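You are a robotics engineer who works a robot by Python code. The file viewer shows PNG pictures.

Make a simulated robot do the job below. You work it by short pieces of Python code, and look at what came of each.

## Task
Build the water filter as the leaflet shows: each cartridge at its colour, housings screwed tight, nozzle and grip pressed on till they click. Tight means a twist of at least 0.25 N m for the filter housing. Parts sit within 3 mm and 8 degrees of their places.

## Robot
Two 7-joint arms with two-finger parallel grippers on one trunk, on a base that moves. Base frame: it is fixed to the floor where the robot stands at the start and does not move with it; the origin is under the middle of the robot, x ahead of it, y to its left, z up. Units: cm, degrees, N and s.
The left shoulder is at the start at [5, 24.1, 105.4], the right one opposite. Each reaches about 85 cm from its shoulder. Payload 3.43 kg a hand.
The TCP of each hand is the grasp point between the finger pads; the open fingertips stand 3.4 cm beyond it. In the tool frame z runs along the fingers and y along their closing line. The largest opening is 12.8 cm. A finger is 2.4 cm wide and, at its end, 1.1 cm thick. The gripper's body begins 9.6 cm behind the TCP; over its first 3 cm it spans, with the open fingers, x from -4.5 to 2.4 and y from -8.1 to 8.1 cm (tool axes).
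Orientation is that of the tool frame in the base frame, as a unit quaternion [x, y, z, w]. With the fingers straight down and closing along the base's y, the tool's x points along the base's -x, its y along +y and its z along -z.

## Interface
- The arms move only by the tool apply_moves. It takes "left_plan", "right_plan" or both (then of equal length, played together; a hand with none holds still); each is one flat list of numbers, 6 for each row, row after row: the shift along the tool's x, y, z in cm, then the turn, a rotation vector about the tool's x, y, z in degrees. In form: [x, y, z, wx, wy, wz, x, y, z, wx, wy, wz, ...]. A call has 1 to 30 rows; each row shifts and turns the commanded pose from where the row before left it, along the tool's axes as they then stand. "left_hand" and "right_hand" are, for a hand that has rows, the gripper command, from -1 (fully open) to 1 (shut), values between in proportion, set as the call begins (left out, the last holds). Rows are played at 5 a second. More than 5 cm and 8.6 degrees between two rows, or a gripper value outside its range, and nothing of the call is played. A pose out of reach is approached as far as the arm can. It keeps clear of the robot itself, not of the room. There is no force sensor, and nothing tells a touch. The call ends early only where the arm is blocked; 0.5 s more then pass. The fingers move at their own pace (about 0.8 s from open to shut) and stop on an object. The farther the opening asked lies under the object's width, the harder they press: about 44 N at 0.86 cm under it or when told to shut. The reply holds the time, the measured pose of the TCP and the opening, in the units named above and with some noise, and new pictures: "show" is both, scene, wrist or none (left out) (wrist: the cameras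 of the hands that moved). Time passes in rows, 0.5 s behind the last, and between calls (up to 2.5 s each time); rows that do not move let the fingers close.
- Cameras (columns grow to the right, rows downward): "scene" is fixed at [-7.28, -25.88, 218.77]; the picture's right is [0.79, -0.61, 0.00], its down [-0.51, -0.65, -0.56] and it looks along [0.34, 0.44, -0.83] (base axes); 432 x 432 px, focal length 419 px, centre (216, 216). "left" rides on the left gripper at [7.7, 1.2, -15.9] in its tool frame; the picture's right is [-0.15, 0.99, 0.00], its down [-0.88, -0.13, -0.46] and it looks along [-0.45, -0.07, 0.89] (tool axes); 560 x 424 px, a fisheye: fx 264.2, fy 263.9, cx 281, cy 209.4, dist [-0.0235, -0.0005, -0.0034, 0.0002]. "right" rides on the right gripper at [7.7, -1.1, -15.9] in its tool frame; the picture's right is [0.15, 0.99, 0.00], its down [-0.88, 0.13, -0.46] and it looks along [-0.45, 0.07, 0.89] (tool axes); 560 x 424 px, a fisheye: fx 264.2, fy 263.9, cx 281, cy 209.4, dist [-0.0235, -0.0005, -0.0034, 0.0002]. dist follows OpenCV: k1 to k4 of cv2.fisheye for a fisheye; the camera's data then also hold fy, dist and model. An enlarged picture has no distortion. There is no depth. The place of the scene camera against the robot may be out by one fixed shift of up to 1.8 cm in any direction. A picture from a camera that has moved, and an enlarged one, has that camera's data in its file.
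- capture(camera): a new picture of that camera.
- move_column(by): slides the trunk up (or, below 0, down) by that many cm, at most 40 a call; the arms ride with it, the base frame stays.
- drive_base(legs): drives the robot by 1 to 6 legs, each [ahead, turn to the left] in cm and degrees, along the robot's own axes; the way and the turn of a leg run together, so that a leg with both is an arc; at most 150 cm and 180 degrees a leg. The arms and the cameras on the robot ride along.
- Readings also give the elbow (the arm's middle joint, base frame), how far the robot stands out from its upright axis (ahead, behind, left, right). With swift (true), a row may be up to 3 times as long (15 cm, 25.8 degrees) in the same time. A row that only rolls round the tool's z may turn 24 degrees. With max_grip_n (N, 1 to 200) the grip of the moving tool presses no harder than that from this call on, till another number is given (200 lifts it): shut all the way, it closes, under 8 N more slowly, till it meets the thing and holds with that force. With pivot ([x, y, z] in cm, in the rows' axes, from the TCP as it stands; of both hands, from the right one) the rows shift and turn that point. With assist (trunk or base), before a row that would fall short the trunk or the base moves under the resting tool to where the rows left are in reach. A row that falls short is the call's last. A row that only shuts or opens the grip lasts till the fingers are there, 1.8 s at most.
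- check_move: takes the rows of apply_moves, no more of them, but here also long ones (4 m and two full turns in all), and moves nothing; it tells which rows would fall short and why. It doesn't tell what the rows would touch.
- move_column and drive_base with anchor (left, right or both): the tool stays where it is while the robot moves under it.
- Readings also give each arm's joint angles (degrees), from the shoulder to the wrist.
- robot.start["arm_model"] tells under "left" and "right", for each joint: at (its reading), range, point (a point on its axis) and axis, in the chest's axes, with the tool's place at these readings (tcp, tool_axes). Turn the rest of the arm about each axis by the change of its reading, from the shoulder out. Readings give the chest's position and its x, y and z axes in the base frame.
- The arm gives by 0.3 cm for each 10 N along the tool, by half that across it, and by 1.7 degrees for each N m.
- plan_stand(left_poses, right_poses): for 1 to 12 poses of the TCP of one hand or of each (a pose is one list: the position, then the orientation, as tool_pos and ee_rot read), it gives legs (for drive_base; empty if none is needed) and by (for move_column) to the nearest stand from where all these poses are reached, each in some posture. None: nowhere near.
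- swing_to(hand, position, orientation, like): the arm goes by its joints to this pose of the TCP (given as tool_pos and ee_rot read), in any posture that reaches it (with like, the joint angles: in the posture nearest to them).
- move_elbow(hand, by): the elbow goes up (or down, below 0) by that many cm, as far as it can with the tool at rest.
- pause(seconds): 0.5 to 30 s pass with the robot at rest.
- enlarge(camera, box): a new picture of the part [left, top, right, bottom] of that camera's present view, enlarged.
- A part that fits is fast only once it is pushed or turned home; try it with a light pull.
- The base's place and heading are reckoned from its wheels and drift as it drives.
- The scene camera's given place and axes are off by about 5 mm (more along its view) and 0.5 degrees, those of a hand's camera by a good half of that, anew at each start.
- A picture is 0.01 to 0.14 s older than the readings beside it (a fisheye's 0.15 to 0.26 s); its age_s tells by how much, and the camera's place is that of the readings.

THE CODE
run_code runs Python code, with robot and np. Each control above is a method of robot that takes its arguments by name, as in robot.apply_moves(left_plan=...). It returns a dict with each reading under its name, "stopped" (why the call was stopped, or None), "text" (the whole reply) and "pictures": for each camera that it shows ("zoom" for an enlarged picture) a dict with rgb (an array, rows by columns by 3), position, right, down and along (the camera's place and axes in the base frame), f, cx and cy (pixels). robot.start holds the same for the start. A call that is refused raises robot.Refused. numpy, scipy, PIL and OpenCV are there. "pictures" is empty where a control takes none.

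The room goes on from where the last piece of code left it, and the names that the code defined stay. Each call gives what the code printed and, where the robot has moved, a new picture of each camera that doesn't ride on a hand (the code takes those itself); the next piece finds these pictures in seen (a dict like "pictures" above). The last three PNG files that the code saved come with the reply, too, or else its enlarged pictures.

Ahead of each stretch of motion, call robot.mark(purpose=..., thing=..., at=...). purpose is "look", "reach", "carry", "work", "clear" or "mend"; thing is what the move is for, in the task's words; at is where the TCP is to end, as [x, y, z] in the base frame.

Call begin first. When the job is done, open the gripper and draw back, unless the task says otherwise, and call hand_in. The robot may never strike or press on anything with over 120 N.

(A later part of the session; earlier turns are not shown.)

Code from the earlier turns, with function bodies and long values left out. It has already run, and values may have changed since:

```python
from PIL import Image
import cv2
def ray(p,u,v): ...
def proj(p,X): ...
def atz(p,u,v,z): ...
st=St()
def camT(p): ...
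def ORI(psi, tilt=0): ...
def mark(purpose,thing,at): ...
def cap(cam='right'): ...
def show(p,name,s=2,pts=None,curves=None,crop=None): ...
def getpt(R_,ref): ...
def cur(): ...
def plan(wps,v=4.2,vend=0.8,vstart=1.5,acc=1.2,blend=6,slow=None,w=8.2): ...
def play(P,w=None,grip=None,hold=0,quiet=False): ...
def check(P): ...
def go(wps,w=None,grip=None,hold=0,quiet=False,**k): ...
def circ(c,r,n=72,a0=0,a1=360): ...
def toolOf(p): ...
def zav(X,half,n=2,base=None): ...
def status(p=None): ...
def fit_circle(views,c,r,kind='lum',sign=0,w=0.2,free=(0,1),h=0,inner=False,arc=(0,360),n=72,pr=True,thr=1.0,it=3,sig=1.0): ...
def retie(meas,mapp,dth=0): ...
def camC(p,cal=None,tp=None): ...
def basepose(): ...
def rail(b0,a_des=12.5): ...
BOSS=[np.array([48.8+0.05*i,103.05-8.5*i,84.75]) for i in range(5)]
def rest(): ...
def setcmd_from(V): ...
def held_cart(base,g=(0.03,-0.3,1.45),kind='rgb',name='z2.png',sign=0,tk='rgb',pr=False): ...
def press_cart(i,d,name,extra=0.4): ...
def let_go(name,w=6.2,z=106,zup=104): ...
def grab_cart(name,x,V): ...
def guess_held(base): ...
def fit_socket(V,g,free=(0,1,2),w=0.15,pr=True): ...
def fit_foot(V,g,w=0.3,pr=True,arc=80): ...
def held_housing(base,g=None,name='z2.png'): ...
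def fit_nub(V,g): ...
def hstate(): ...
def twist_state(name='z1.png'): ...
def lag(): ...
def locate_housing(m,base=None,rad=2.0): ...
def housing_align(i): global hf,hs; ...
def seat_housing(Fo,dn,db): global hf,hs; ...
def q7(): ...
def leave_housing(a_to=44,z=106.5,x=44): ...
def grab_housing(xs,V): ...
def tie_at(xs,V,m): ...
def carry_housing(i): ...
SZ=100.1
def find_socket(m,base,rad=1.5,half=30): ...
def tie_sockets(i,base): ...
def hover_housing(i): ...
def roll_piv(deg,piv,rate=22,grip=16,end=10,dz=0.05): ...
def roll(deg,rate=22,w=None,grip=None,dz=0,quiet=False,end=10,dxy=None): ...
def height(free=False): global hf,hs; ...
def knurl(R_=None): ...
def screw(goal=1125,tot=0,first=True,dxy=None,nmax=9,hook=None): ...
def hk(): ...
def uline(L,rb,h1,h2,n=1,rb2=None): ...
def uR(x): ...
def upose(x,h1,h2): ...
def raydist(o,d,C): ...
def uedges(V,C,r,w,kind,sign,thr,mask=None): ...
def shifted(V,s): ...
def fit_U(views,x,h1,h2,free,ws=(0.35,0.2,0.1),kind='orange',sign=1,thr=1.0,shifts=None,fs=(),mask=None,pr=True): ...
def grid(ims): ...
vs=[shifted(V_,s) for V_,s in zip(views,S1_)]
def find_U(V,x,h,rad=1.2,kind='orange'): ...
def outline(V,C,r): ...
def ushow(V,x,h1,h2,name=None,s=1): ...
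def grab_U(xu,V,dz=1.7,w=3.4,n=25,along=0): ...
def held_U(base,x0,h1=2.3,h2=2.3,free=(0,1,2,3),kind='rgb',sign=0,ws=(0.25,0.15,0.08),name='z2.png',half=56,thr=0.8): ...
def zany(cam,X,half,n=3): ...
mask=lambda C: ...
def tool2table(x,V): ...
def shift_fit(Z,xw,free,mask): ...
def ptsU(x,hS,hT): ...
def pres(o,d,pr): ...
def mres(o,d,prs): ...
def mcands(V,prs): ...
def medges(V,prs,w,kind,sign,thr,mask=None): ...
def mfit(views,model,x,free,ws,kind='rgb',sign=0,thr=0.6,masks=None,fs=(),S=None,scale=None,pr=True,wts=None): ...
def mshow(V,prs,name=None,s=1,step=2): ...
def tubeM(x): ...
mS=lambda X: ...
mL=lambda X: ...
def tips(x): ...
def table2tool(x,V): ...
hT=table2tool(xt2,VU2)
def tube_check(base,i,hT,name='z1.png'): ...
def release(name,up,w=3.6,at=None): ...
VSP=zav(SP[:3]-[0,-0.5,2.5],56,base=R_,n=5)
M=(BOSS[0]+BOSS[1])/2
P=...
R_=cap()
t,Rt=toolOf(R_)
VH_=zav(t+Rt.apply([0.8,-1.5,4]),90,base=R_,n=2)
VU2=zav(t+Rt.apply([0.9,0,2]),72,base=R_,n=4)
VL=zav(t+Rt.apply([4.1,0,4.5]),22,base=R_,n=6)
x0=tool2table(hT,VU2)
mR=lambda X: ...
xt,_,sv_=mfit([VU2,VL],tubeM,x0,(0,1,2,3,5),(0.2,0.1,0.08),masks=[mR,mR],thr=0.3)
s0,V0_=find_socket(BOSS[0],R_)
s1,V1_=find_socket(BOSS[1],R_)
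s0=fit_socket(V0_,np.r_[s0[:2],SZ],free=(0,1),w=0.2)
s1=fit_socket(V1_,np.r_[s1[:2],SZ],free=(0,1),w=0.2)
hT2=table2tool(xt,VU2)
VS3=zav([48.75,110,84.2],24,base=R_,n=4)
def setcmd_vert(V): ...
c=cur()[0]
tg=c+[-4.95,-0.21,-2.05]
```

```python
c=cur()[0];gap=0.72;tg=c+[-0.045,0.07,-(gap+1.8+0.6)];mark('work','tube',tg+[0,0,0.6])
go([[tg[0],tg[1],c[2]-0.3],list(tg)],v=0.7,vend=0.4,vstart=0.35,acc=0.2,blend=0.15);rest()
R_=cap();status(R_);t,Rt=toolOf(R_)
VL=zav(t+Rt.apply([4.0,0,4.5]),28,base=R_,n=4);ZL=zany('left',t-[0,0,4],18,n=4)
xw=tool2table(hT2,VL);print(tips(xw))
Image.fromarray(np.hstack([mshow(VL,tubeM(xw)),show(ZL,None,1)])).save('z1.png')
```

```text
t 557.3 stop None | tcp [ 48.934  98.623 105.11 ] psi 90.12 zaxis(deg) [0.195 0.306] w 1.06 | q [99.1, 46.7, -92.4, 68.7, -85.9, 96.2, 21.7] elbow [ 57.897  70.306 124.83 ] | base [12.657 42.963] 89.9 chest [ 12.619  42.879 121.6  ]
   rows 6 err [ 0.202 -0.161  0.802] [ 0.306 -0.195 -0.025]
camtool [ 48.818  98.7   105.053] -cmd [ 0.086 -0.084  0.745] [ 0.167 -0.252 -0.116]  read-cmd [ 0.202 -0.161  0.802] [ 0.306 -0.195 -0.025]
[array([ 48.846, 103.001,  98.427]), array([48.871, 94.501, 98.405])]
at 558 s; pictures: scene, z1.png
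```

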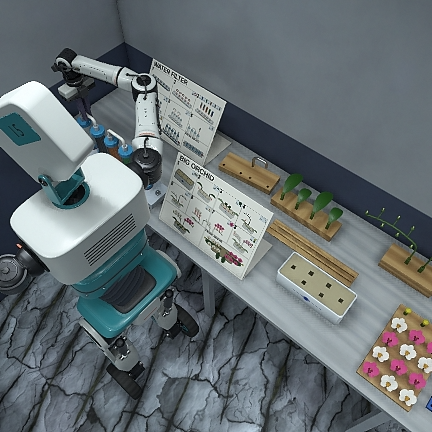

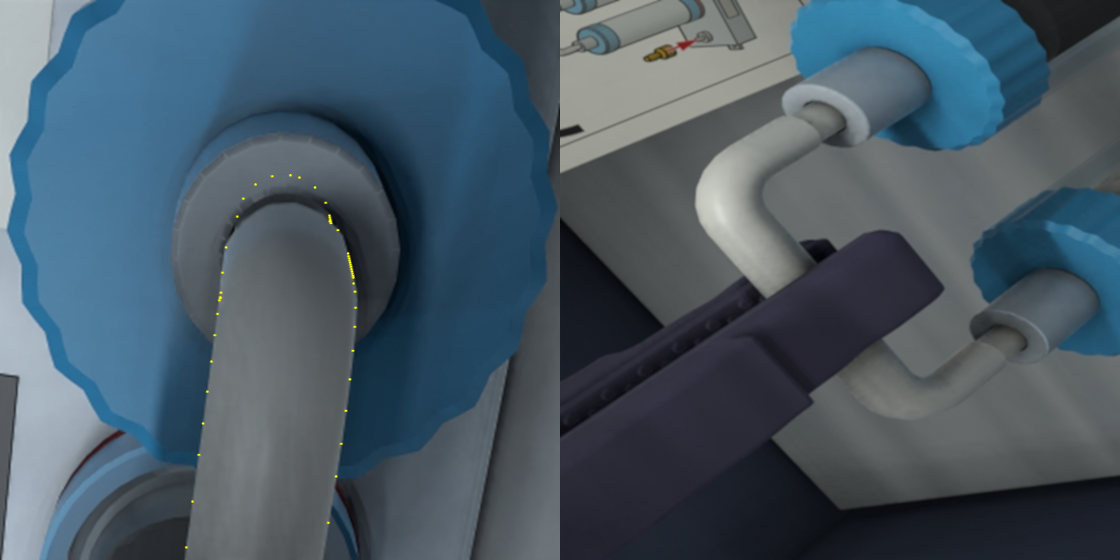

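```python
def spoutM(x):  # x: top of the long leg's axis at bar height (3), yaw, pitch, roll, L, rb1, r, rb2, hOut, hS, hT, rT
    R=uR(x);Rm=R.as_matrix();C=uline(x[6],x[7],x[7]+0.3,x[9]+0.2,rb2=x[9])-[x[6]/2,0,0]
    prs=[('caps',R.apply(C)+x[:3],x[8]),('rev',x[:3]-Rm[:,0]*x[6],Rm,[(-x[9],x[8]),(-x[10],x[8])])]
    prs.append(('rev',x[:3],Rm,[(-x[7],x[8]),(-x[11],x[8]),(-x[11],x[13]),(-x[12],x[13])]));return prs
xs0=np.r_[85.45,41.85,89.15,97.6,0,0,6.0,1.9,0.58,1.5,2.6,5.6,6.0,0.49]
mB=lambda X:X[:,2]>83.9
xs1,Ss_,sv_=mfit([vs[1],vs[2],vs[3],VSP],spoutM,xs0,(0,1,2,3,6,7,8,9,10),(0.35,0.2,0.12,0.08),masks=[mB]*4,fs=(3,),thr=0.4)
Image.fromarray(grid([mshow(V_,spoutM(xs1)) for V_ in sv_])).save('z1.png')
ZF=zany('left',[77,66,85.5],14,n=4);show(ZF,'z2.png',2)
```

```text
fit [85.503 41.896 89.208 96.99   0.     0.     5.997  2.145  0.584  1.294  2.689  5.6    6.     0.49 ] n [217, 204, 224, 191] mad 0.0109 in 0.81 [0.269 0.041]
at 558 s; pictures: z1.png, z2.png
```

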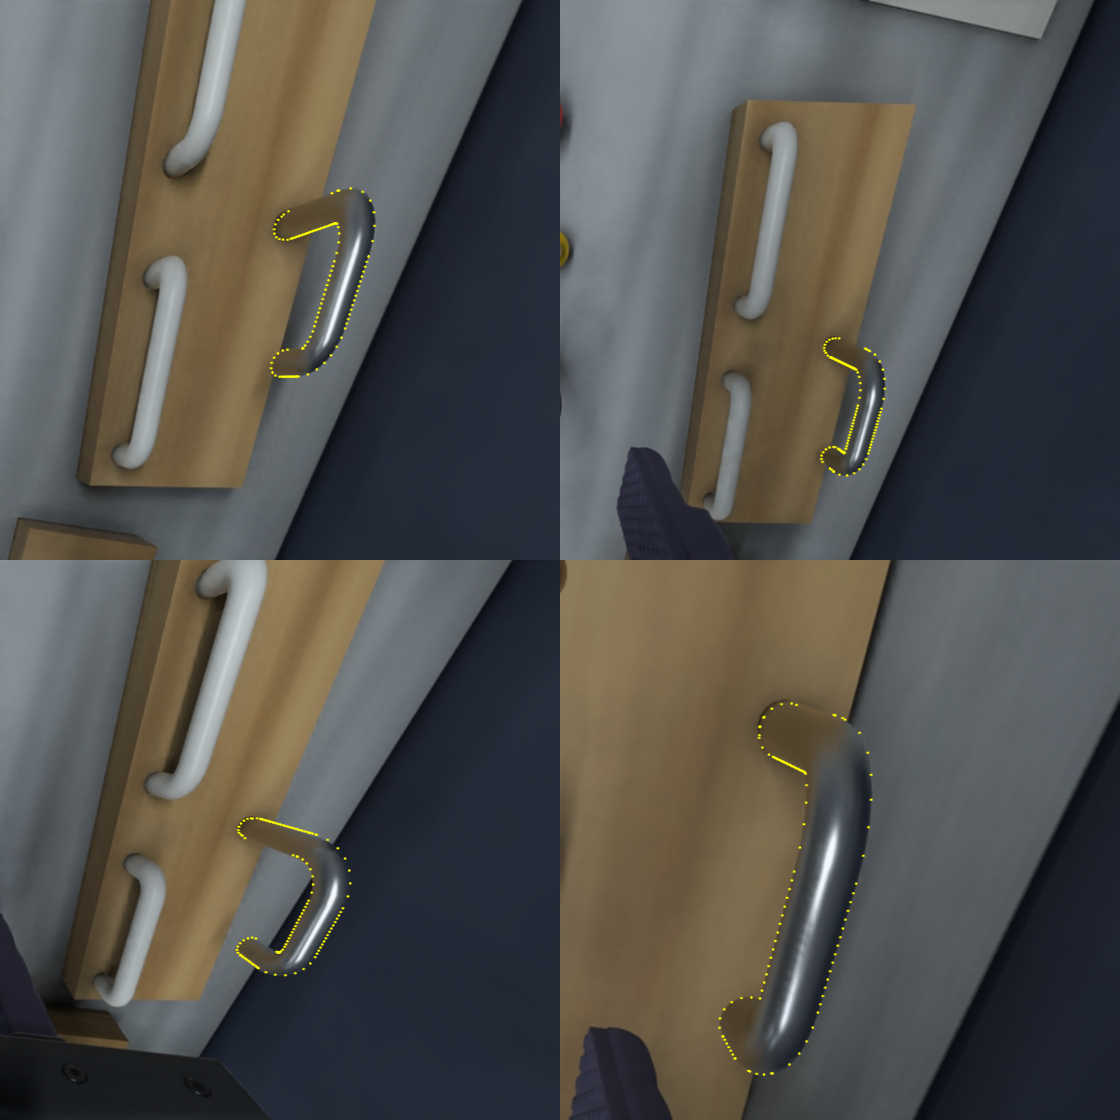

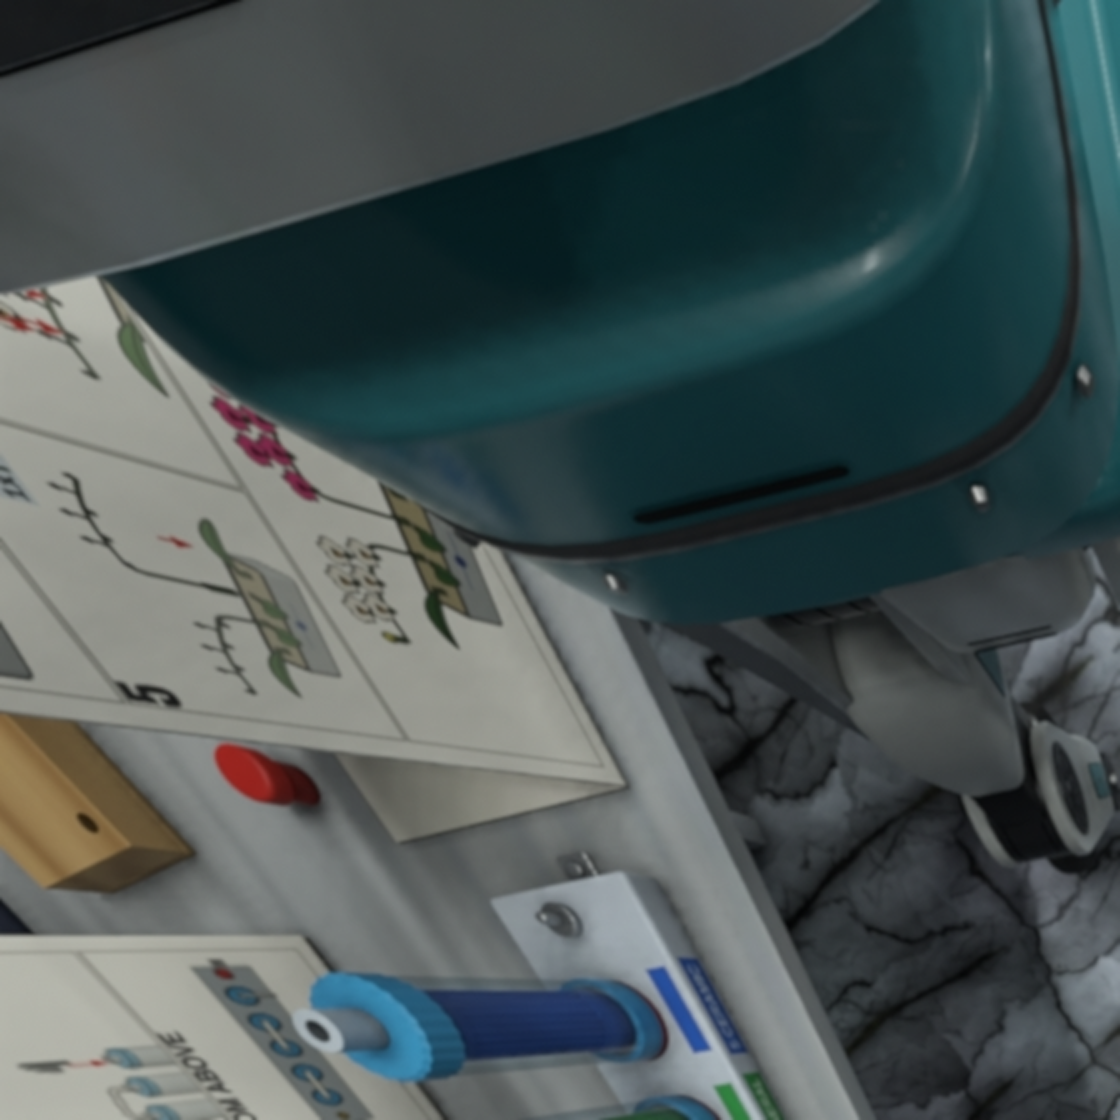

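```python
ZG=zany('left',[65.4,51.3,82],7,n=6);ZST=zany('left',[48.9,62.1,84],7,n=6)
ZA_=zany('scene',[77,67.5,84.5],13,n=4)
Lc=camT(cap('left'));print(proj(Lc,[48.8,109.85,84]))
ZST2=zany('left',[48.8,109.85,84],7,n=6)
Image.fromarray(grid([show(ZG,None,1),show(ZST,None,1),cv2.resize(show(ZA_,None,1),(560,560),interpolation=cv2.INTER_CUBIC),show(ZST2,None,1)])).save('z1.png')
```

```text
[116.986 253.7  ]
at 558 s; pictures: z1.png
```

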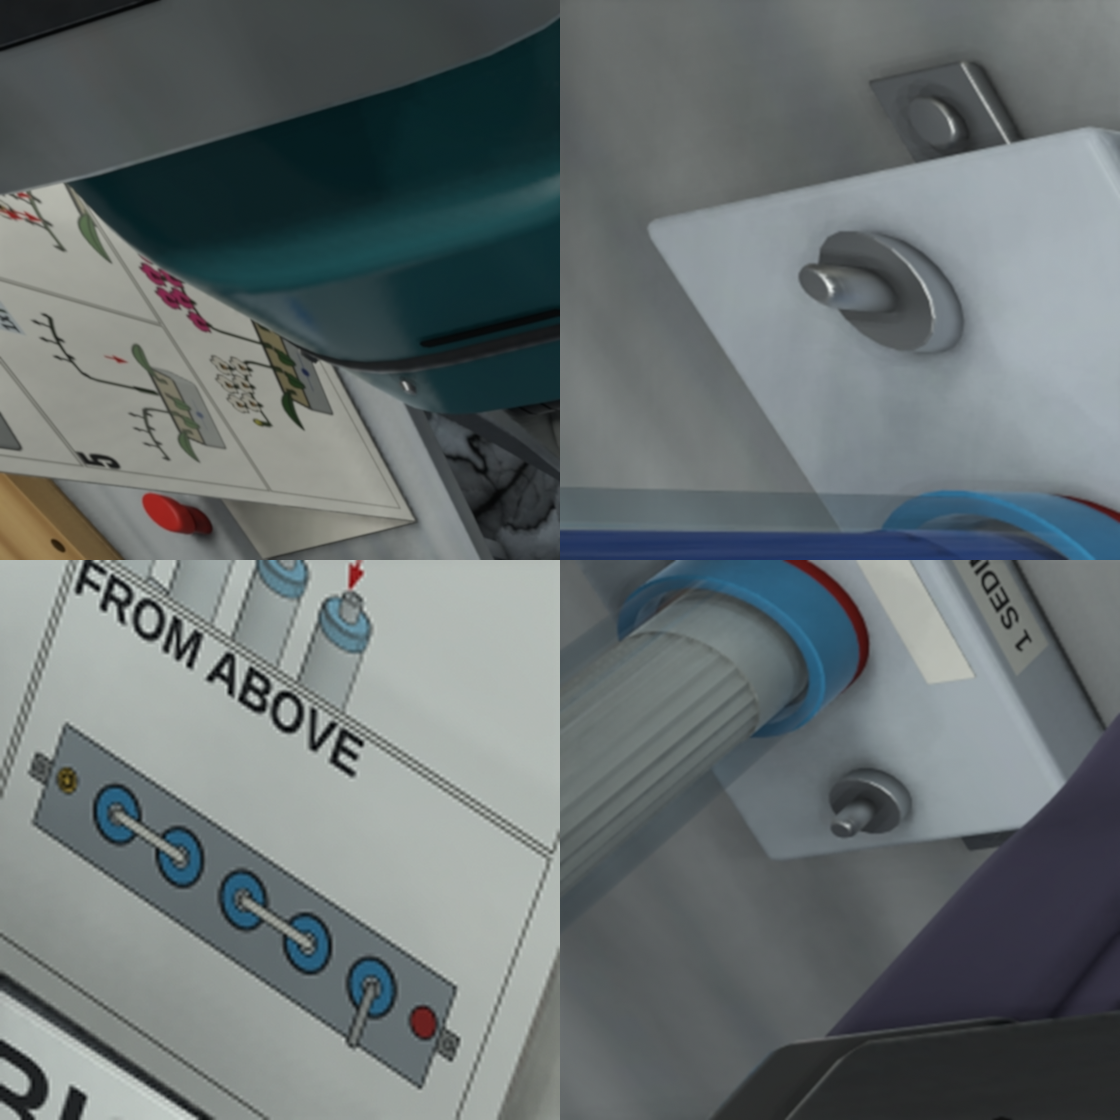

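```python
release('tube',0.7)
c=cur()[0];mark('reach','spout',[85.5,41.3,89])
P=plan([[c[0],c[1],109],[61,89,109,92,0]],blend=1.6,vend=2.0,vstart=1.8);check(P);play(P)
rail(18);rest()
R_=cap();show(camC(R_),'z1.png',2,pts=[np.r_[b_[:2],SZ] for b_ in BOSS]+[[65.4,51.3,83.7],[85.5,41.9,83.1]])
```

```text
t 558.6 stop None | tcp [ 48.92   98.606 105.11 ] psi 90.12 zaxis(deg) [0.356 0.289] w 3.57 | q [99.3, 46.8, -92.3, 69.1, -85.9, 96.3, 22.0] elbow [ 57.973  70.28  125.19 ] | base [12.657 42.963] 89.9 chest [ 12.603  42.995 121.48 ]
   rows 1 err [ 0.188 -0.178  0.102] [ 0.289 -0.356 -0.025]
6 rows: every row is in reach
t 560.4 stop None | tcp [ 61.15   88.744 109.1  ] psi 91.91 zaxis(deg) [-0.249 -0.059] w 3.57 | q [104.9, 69.6, -89.5, 81.2, -86.8, 105.0, 9.8] elbow [ 65.28   60.109 124.98 ] | base [12.657 42.963] 89.9 chest [ 12.597  43.017 121.49 ]
   rows 6 err [ 0.15  -0.256  0.1  ] [-0.059  0.249 -0.088]
drive -25.0 0
t 562.1 stop None | tcp [ 61.234  63.192 109.26 ] psi 92.07 zaxis(deg) [0.277 0.382] w 3.57 | q [104.9, 69.7, -89.5, 81.7, -87.2, 104.8, 10.1] elbow [ 65.194  34.288 124.81 ] | base [12.691 17.893] 90.0 chest [ 12.581  17.426 121.41 ]
at 563 s; pictures: scene, z1.png
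```

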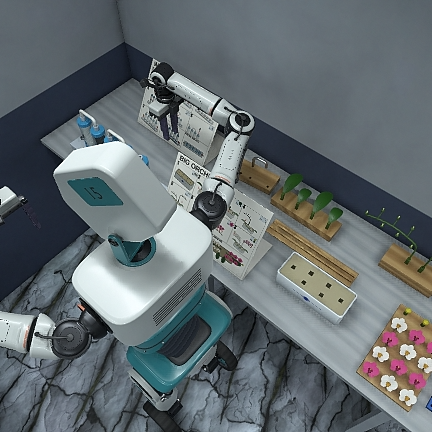

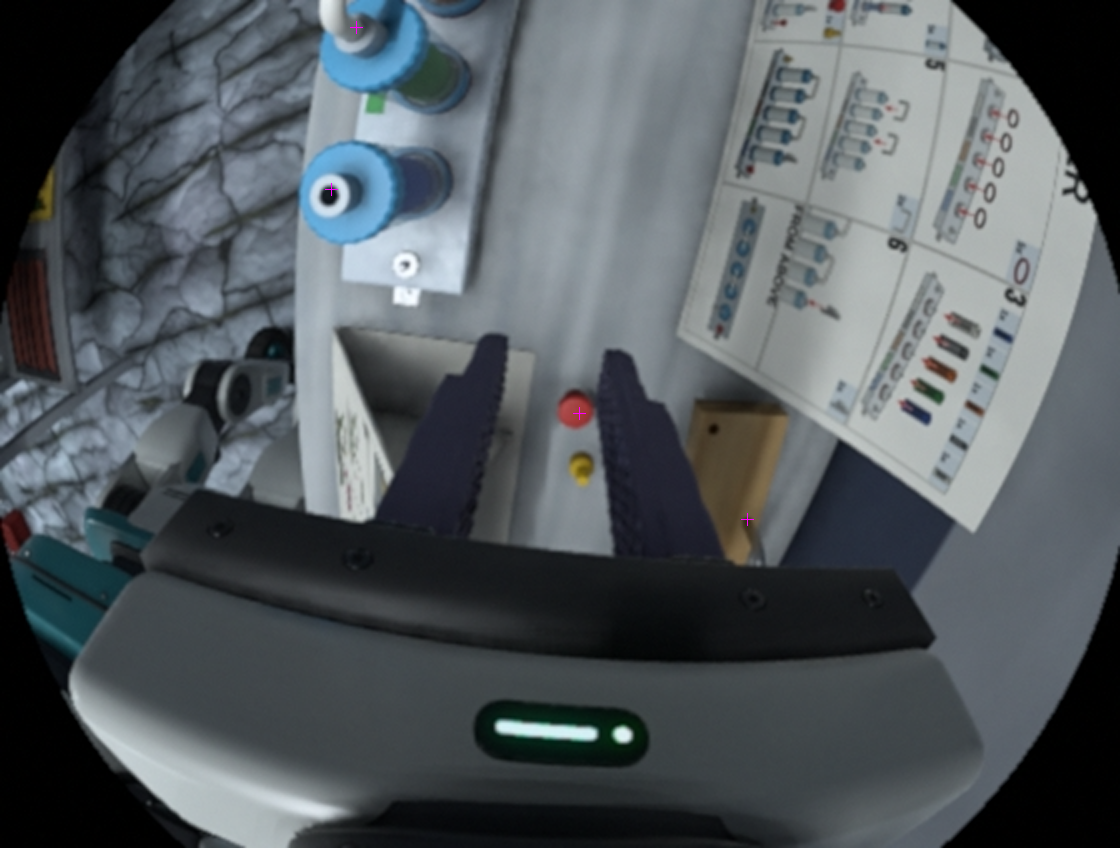

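```python
s4,V4_=find_socket(BOSS[4],R_);s4=fit_socket(V4_,np.r_[s4[:2],SZ-0.03],free=(0,1),w=0.2)
setcmd_vert(V4_);retie(s4,BOSS[4]);print('off',s4-BOSS[4],st.psi)
VG4=zav([65.2,51.4,82],16,base=R_,n=4);VNZ4=zav([67.1,44.8,82],16,base=R_,n=4);VS4=zav([48.9,62.1,84.2],16,base=R_,n=4);RW4=camC(R_)
Image.fromarray(np.hstack([show(V_,None,1) for V_ in(VG4,VNZ4,VS4)])).save('z2.png')
P=plan([[75,53,104.5,95,0],[83.5,41.5,100,97,0],[83.8,41.3,96,97,0]],blend=[8,3],vend=1.2);check(P);print(np.round([np.r_[p[0],p[2]] for p in P],1));play(P);rest()
R_=cap();show(camC(R_),'z1.png',2)
```

```text
socket [ 48.908  68.742 100.103] n 132 mad 0.0018
socket [ 48.892  68.739 100.07 ] n 132 mad 0.0015
off [-0.108 -0.311 15.32 ] 92.05358466623522
11 rows: every row is in reach
[[ 62.8  62.7 108.7  92.4]
 [ 65.   60.9 107.9  92.9]
 [ 67.9  58.6 106.9  93.5]
 [ 70.9  56.2 105.9  94.1]
 [ 73.7  53.6 104.8  94.7]
 [ 76.3  50.9 103.7  95.3]
 [ 78.7  48.  102.5  95.9]
 [ 80.9  45.  101.4  96.4]
 [ 82.9  42.3 100.   96.9]
 [ 83.7  41.4  97.6  97. ]
 [ 83.8  41.3  96.   97. ]]
t 566.0 stop None | tcp [83.923 41.256 95.86 ] psi 96.75 zaxis(deg) [0.092 0.239] w 3.57 | q [96.9, 105.9, -97.6, 76.2, -91.5, 88.3, -36.6] elbow [ 67.     15.983 120.13 ] | base [12.791 18.216] 90.0 chest [ 12.732  17.892 121.33 ]
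   rows 11 err [ 0.123 -0.044 -0.14 ] [ 0.239 -0.092 -0.252]
at 566 s; pictures: scene, z2.png, z1.png
```

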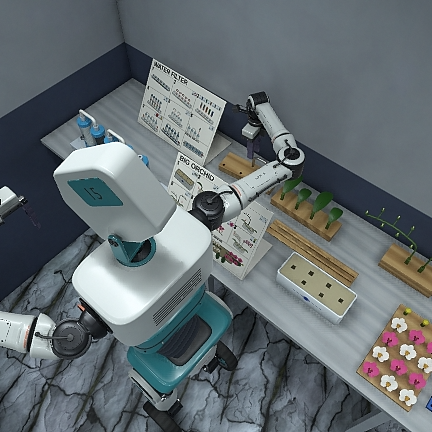

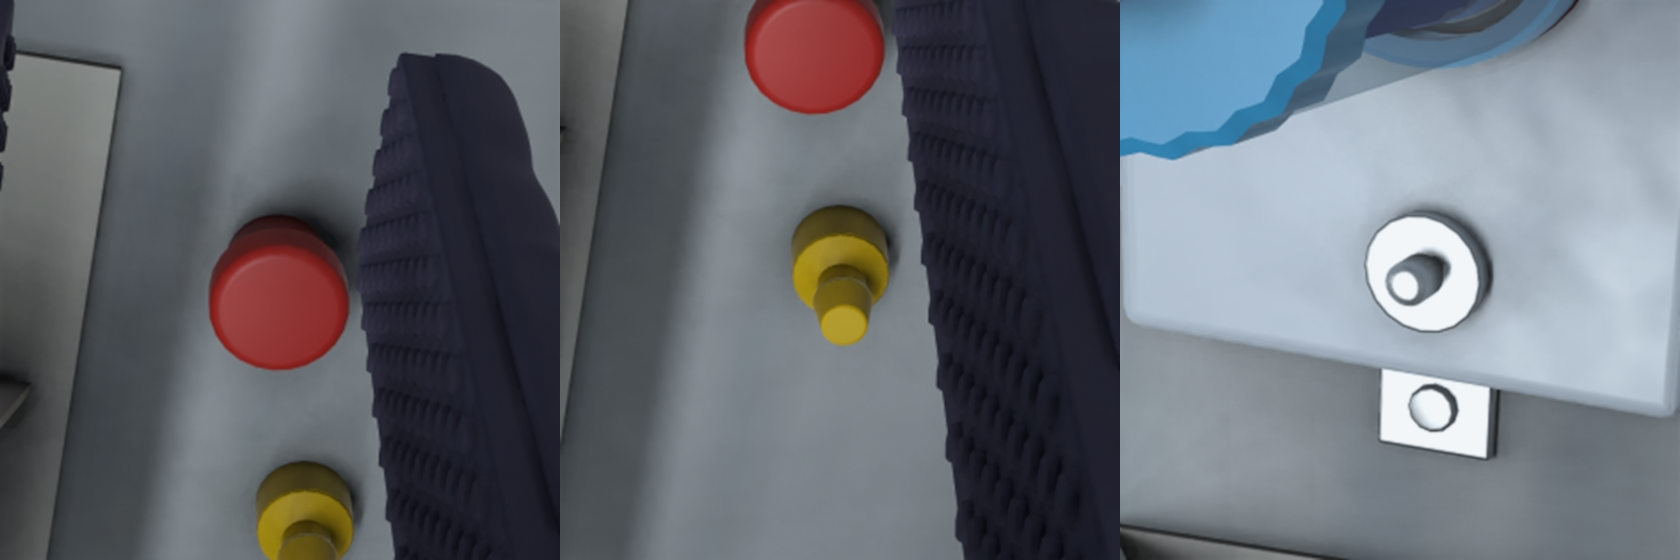

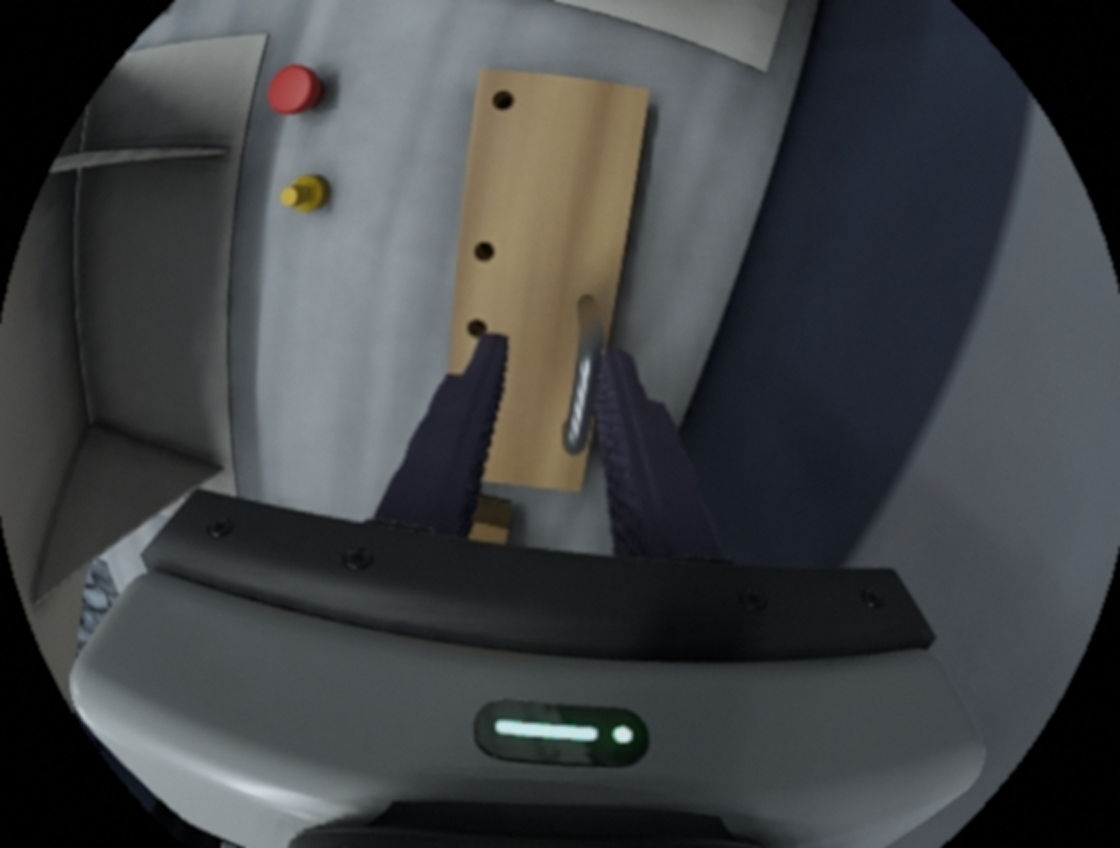

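```python
VSP2=zav([85.7,39.6,87],48,base=R_,n=5);VG5=zav([65.2,51.4,82],18,base=R_,n=4);VNZ5=zav([67.1,44.8,82],18,base=R_,n=4);RW5=camC(R_)
x0=xs1.copy();x0[0]-=0.15
xs2,_,_=mfit([VSP2],spoutM,x0,(0,1,3),(0.35,0.2,0.12,0.08),masks=[mB],thr=0.4)
xs3,Ss_,sv_=mfit([VSP2,vs[1],vs[2],vs[3],VSP],spoutM,xs2,(0,1,2,3,4,5,6,7,8,9,10),(0.3,0.2,0.12,0.08),masks=[mB]*5,fs=(1,2,3,4),thr=0.4)
print('table edge',atz(RW5,410,5,80.1),atz(RW5,343,210,80.1),VSP2['tp'][0])
Image.fromarray(grid([mshow(VSP2,spoutM(xs2)),mshow(VSP2,spoutM(xs3)),show(VG5,None,1),show(VNZ5,None,1)])).save('z1.png')
```

```text
fit [85.391 42.064 89.208 97.407  0.     0.     5.997  2.145  0.584  1.294  2.689  5.6    6.     0.49 ] n [198] mad 0.0049 in 0.94 []
fit [85.418 41.922 89.216 97.405 -1.514 -0.078  5.965  2.073  0.583  1.313  2.67   5.6    6.     0.49 ] n [197, 221, 207, 226, 193] mad 0.0066 in 0.93 [-0.072 -0.119 -0.068 -0.162 -0.024 -0.177  0.232 -0.127]
table edge [94.405 65.555 80.1  ] [94.512 35.517 80.1  ] [83.754 41.354 95.845]
at 566 s; pictures: z1.png
```

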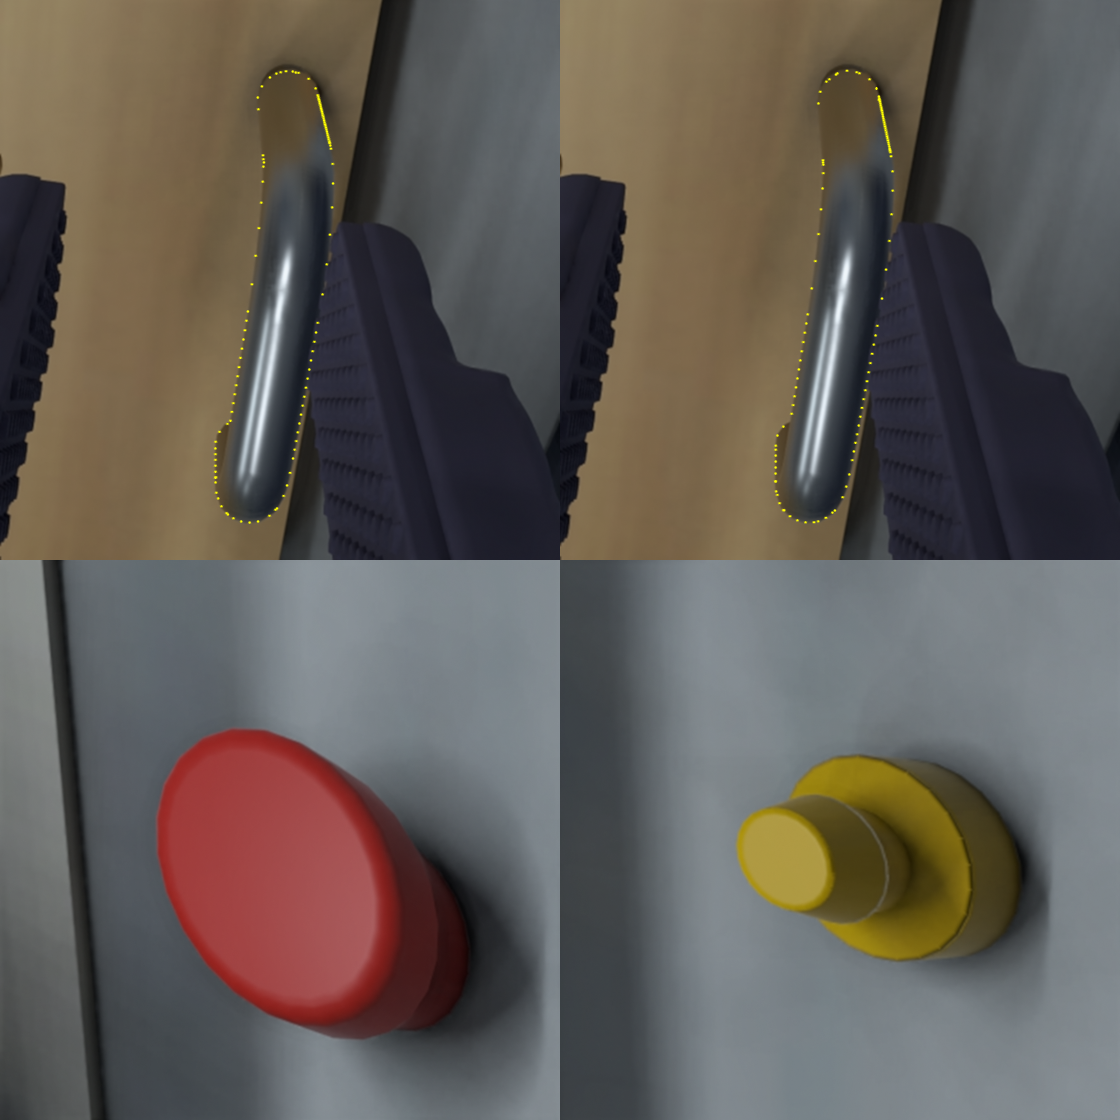

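```python
grab_U(xs3,VSP2,dz=-0.1,w=3.2,n=25,along=-0.45);rest()
R_=cap();status(R_);t,Rt=toolOf(R_);VH_=zav(t+Rt.apply([-0.8,0,3]),72,base=R_,n=4)
xs4,_,_=mfit([VH_],spoutM,xs3,(0,1),(0.25,0.12,0.08),masks=[lambda X:(X[:,2]>83.4)&((X[:,2]<85)|(X[:,1]<37.3))],thr=0.4)
mshow(VH_,spoutM(xs4),'z1.png',2);hS=table2tool(xs4,VH_);print(hS)
```

```text
rel [ 1.722  0.122 -6.64 ] psi 97.60193462807413
4 rows: every row is in reach
t 569.3 stop None | tcp [85.504 41.43  89.28 ] psi 97.73 zaxis(deg) [-0.072  0.246] w 1.1 | q [92.6, 101.6, -108.7, 68.5, -84.3, 74.5, -41.7] elbow [ 67.68   18.589 120.35 ] | base [12.791 18.216] 90.0 chest [ 12.732  17.892 121.33 ]
   rows 1 err [-0.018  0.008  0.02 ] [0.246 0.072 0.132]
camtool [85.504 41.54  89.216] -cmd [-0.018  0.118 -0.044] [ 0.312 -0.166  0.057]  read-cmd [-0.018  0.008  0.02 ] [0.246 0.072 0.132]
fit [85.485 42.003 89.216 97.405 -1.514 -0.078  5.965  2.073  0.583  1.313  2.67   5.6    6.     0.49 ] n [88] mad 0.025 in 0.53 []
[ 0.043  0.462 -0.002 89.742 -1.226  0.127  5.965  2.073  0.583  1.313  2.67   5.6    6.     0.49 ]
at 570 s; pictures: scene, z1.png
```

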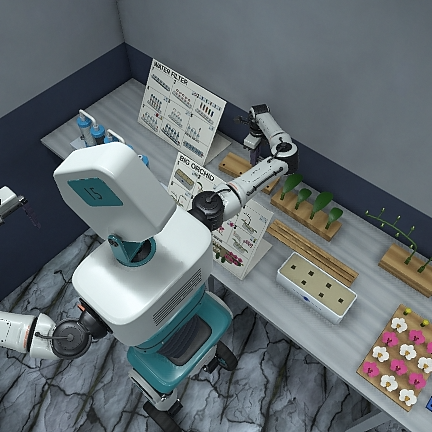

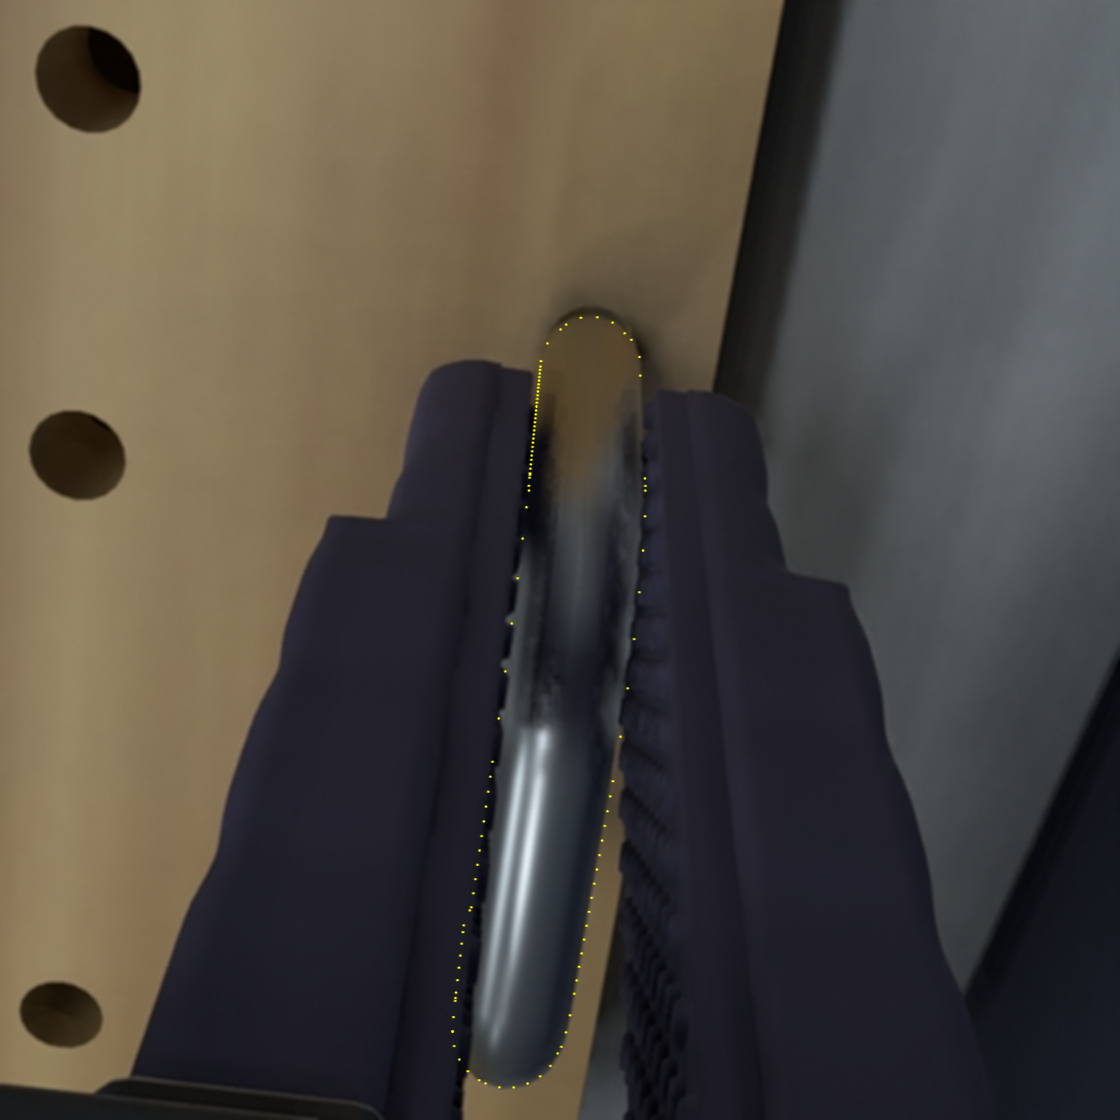

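```python
c=cur()[0];B=BOSS[4];mark('carry','spout',[B[0]-0.6,B[1],106.6])
P=plan([[c[0],c[1],c[2]+7],[77,53,104,76,0],[66,66,111,42,0],[B[0]-0.62,B[1],111.6,0.5,0]],blend=[2.5,8,8],vstart=0.8,acc=0.8,vend=1.0);check(P)
print(np.round([np.r_[p[0],p[2]] for p in P],1));play(P);rest()
R_=cap();t,Rt=toolOf(R_);VH_=zav(t+Rt.apply([-0.8,0,3]),80,base=R_,n=4);VL=zav(t+Rt.apply([0.6,0,9]),22,base=R_,n=6)
ZL=zany('left',t-[2,0,5],20,n=5);ZS=zany('scene',t-[2,0,5],20,n=5)
Image.fromarray(grid([cv2.resize(show(V_,None,1),(560,560)) for V_ in(VH_,VL,ZL,ZS)])).save('z1.png')
```

```text
19 rows: every row is in reach
[[ 85.5  41.4  90.4  97.6]
 [ 85.5  41.4  92.2  97.6]
 [ 85.5  41.5  94.8  97.4]
 [ 84.3  43.1  97.4  94.5]
 [ 82.3  45.8  99.2  89.4]
 [ 80.2  48.7 101.1  84. ]
 [ 78.   51.5 102.9  78.2]
 [ 75.8  54.3 104.6  71.9]
 [ 73.5  57.1 106.2  65.1]
 [ 71.1  60.  107.7  57.8]
 [ 68.6  62.6 109.2  50.2]
 [ 65.7  64.6 110.2  42.4]
 [ 62.7  66.1 110.8  34.6]
 [ 59.5  67.1 111.2  26.8]
 [ 56.3  67.7 111.3  19.1]
 [ 53.4  68.2 111.4  12.3]
 [ 51.1  68.6 111.5   7. ]
 [ 49.5  68.9 111.6   3. ]
 [ 48.4  69.  111.6   0.5]]
t 574.1 stop None | tcp [ 48.366  69.108 111.6  ] psi 0.80 zaxis(deg) [0.273 0.434] w 1.09 | q [106.7, 52.3, -90.2, 80.0, -82.5, 104.3, 117.7] elbow [ 59.955  42.316 127.25 ] | base [12.791 18.216] 90.0 chest [ 12.897  17.948 121.45 ]
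   rows 19 err [-0.014  0.058  0.   ] [ 0.433 -0.274  0.3  ]
at 575 s; pictures: scene, z1.png
```

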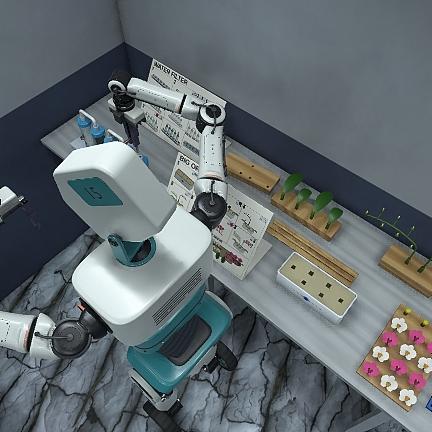

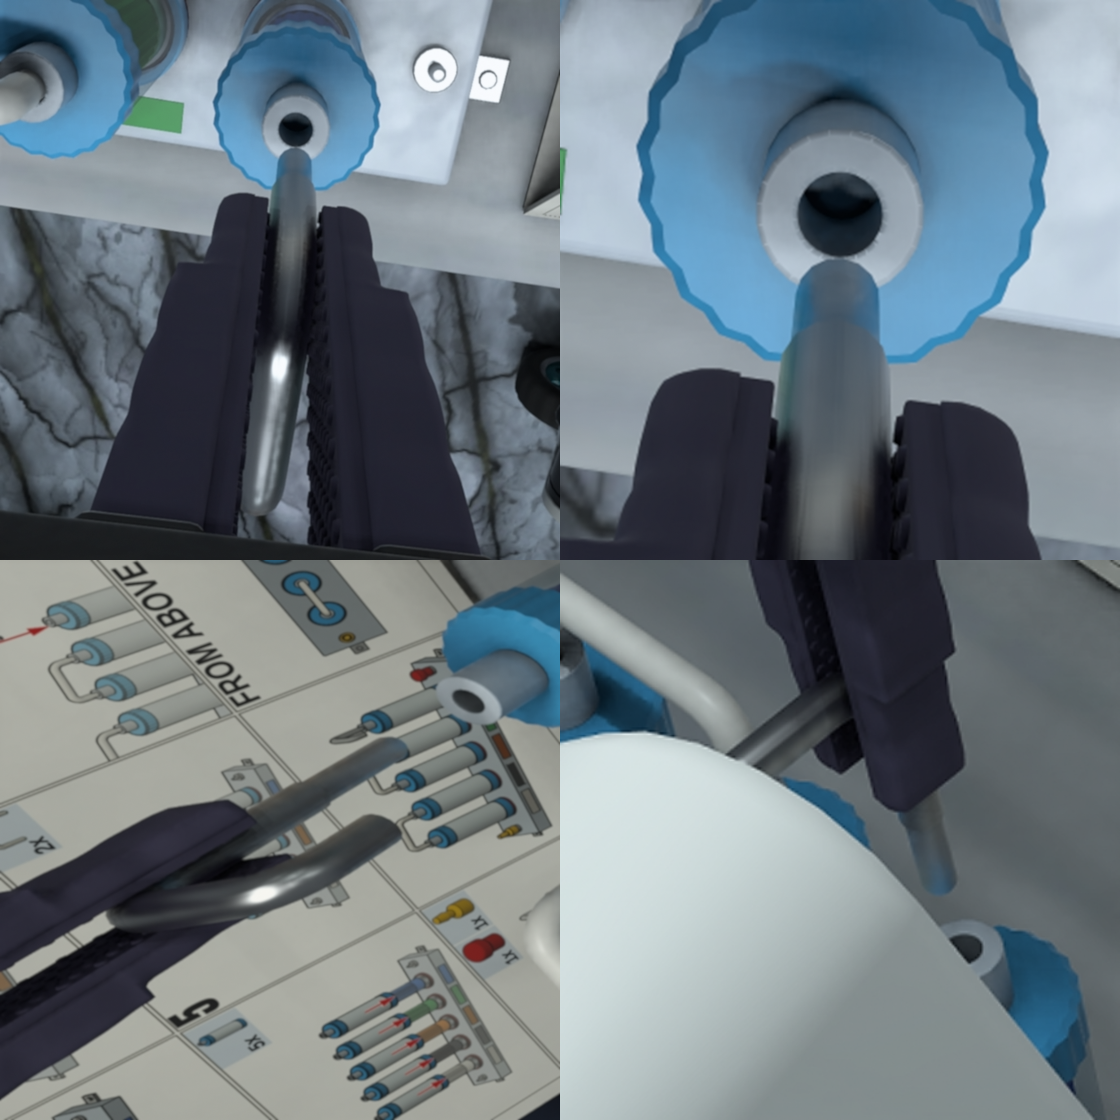

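```python
s4=fit_socket(VL,np.r_[atz(VL,280,212,100.07)],w=0.15);s4=fit_socket(VL,np.r_[s4[:2],100.07],free=(0,1),w=0.15)
ZL=zany('left',s4+[0,0,3],11,n=6);ZS=zany('scene',s4+[0,0,3],11,n=8)
Image.fromarray(np.hstack([cv2.resize(show(V_,None,2,curves=[circ(s4,0.56,24),circ(s4,1.1,40)]),(840,840)) for V_ in(ZL,ZS)])).save('z1.png')
```

```text
socket [ 49.115  69.28  100.017] n 123 mad 0.002
socket [ 49.128  69.281 100.07 ] n 123 mad 0.0025
at 575 s; pictures: z1.png
```

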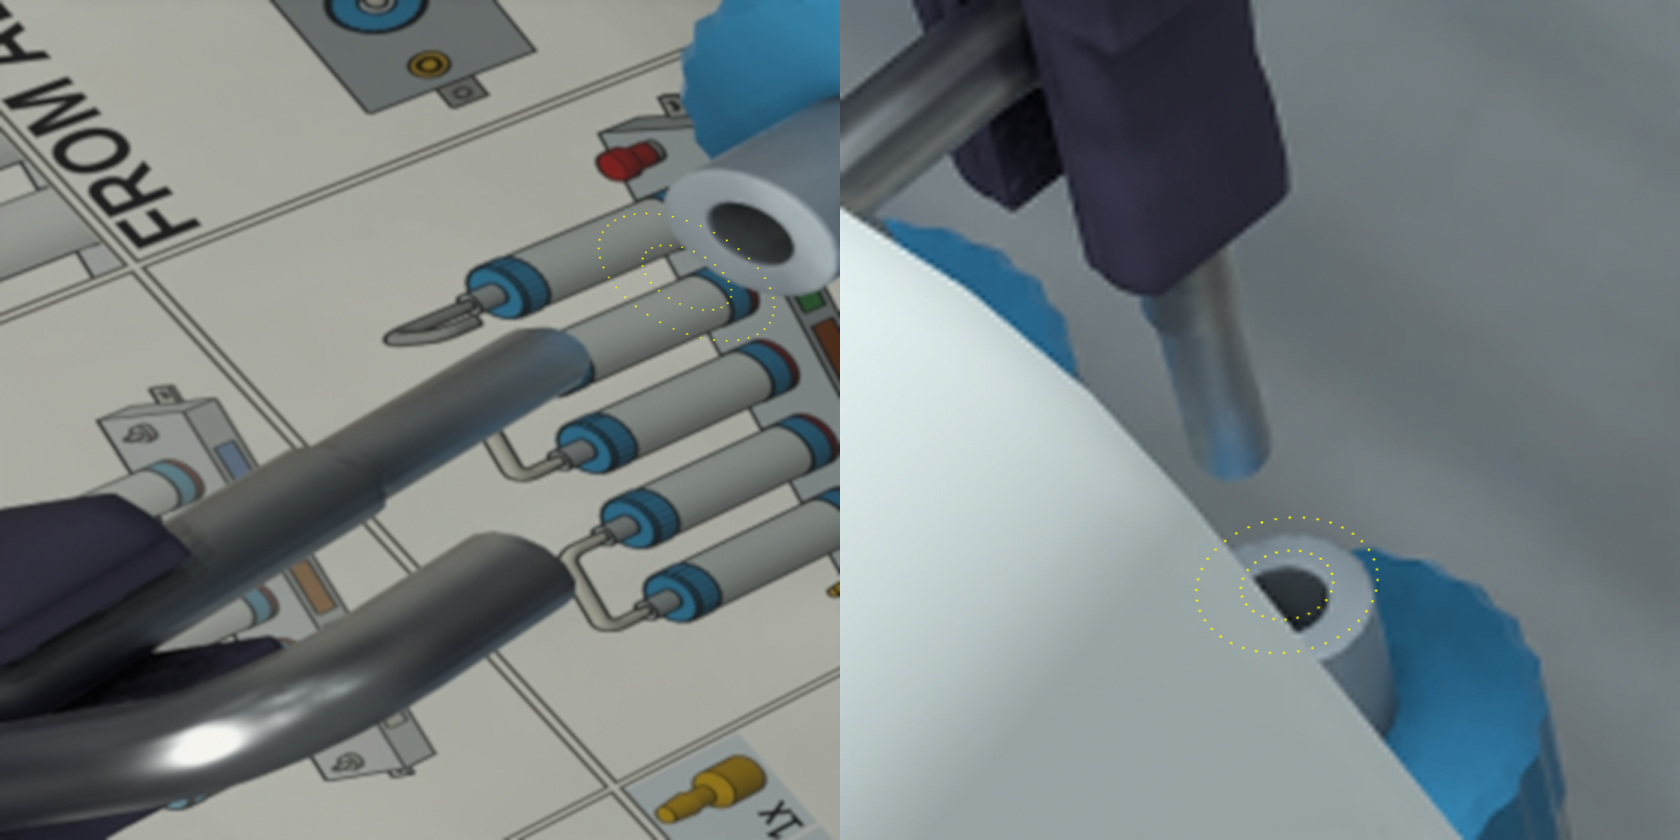

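```python
def register(Z,X,uv):
    o,d=ray(Z,*uv);L=np.linalg.norm(X-o);return shifted(Z,X-(o+d*L))
ZLr=register(ZL,s4,(751.5*560/840,233.5*560/840));h=fit_circle([ZLr],s4,0.56,kind='lum',sign=1,w=0.15,free=(0,1));ZLr=shifted(ZLr,s4-h[:3])
ZSr=register(ZS,s4,((1282-840)*432/840,601*432/840));h=fit_circle([ZSr],s4,0.56,kind='lum',sign=1,w=0.15,free=(0,1),arc=(-90,60));ZSr=shifted(ZSr,s4-h[:3])
x0=tool2table(hS,VL);x0[11:14]=[5.7,8.35,0.485]
mk=lambda X:(X[:,2]<x0[2]-5.0)&(X[:,0]>x0[0]-1)
mk2=lambda X:(X[:,2]<x0[2]-4.2)&(X[:,0]>x0[0]-1)
mk3=lambda X:mk(X)|(X[:,0]<x0[0]-4.8)&(X[:,1]<x0[1]+0.2)
xq,_,sv_=mfit([VL,ZLr,ZSr,VH_],spoutM,x0,(0,1,2,4,5,11,12,13),(0.25,0.15,0.08),masks=[mk,mk2,mk,mk3],thr=0.3)
tip=xq[:3]+uR(xq).apply([0,0,-xq[12]]);print('socket-tip',s4-tip)
Image.fromarray(grid([cv2.resize(show(V_,None,1,curves=[mcands(V_,spoutM(xq))[::2],circ(s4,0.56,24)]),(560,560)) for V_ in sv_])).save('z1.png')
```

```text
circle [ 49.135  69.279 100.07    0.56    0.   ] n 72 mad 0.0139 in 0.78
circle [ 49.122  69.27  100.07    0.56    0.   ] n 72 mad 0.0043 in 1.0
fit [ 48.532  69.119 111.484   0.336  -2.389   0.786   5.965   2.073   0.583   1.313   2.67    5.852   8.47    0.491] n [70, 94, 78, 90] mad 0.016 in 0.68 []
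socket-tip [ 0.244  0.043 -2.952]
at 575 s; pictures: z1.png
```

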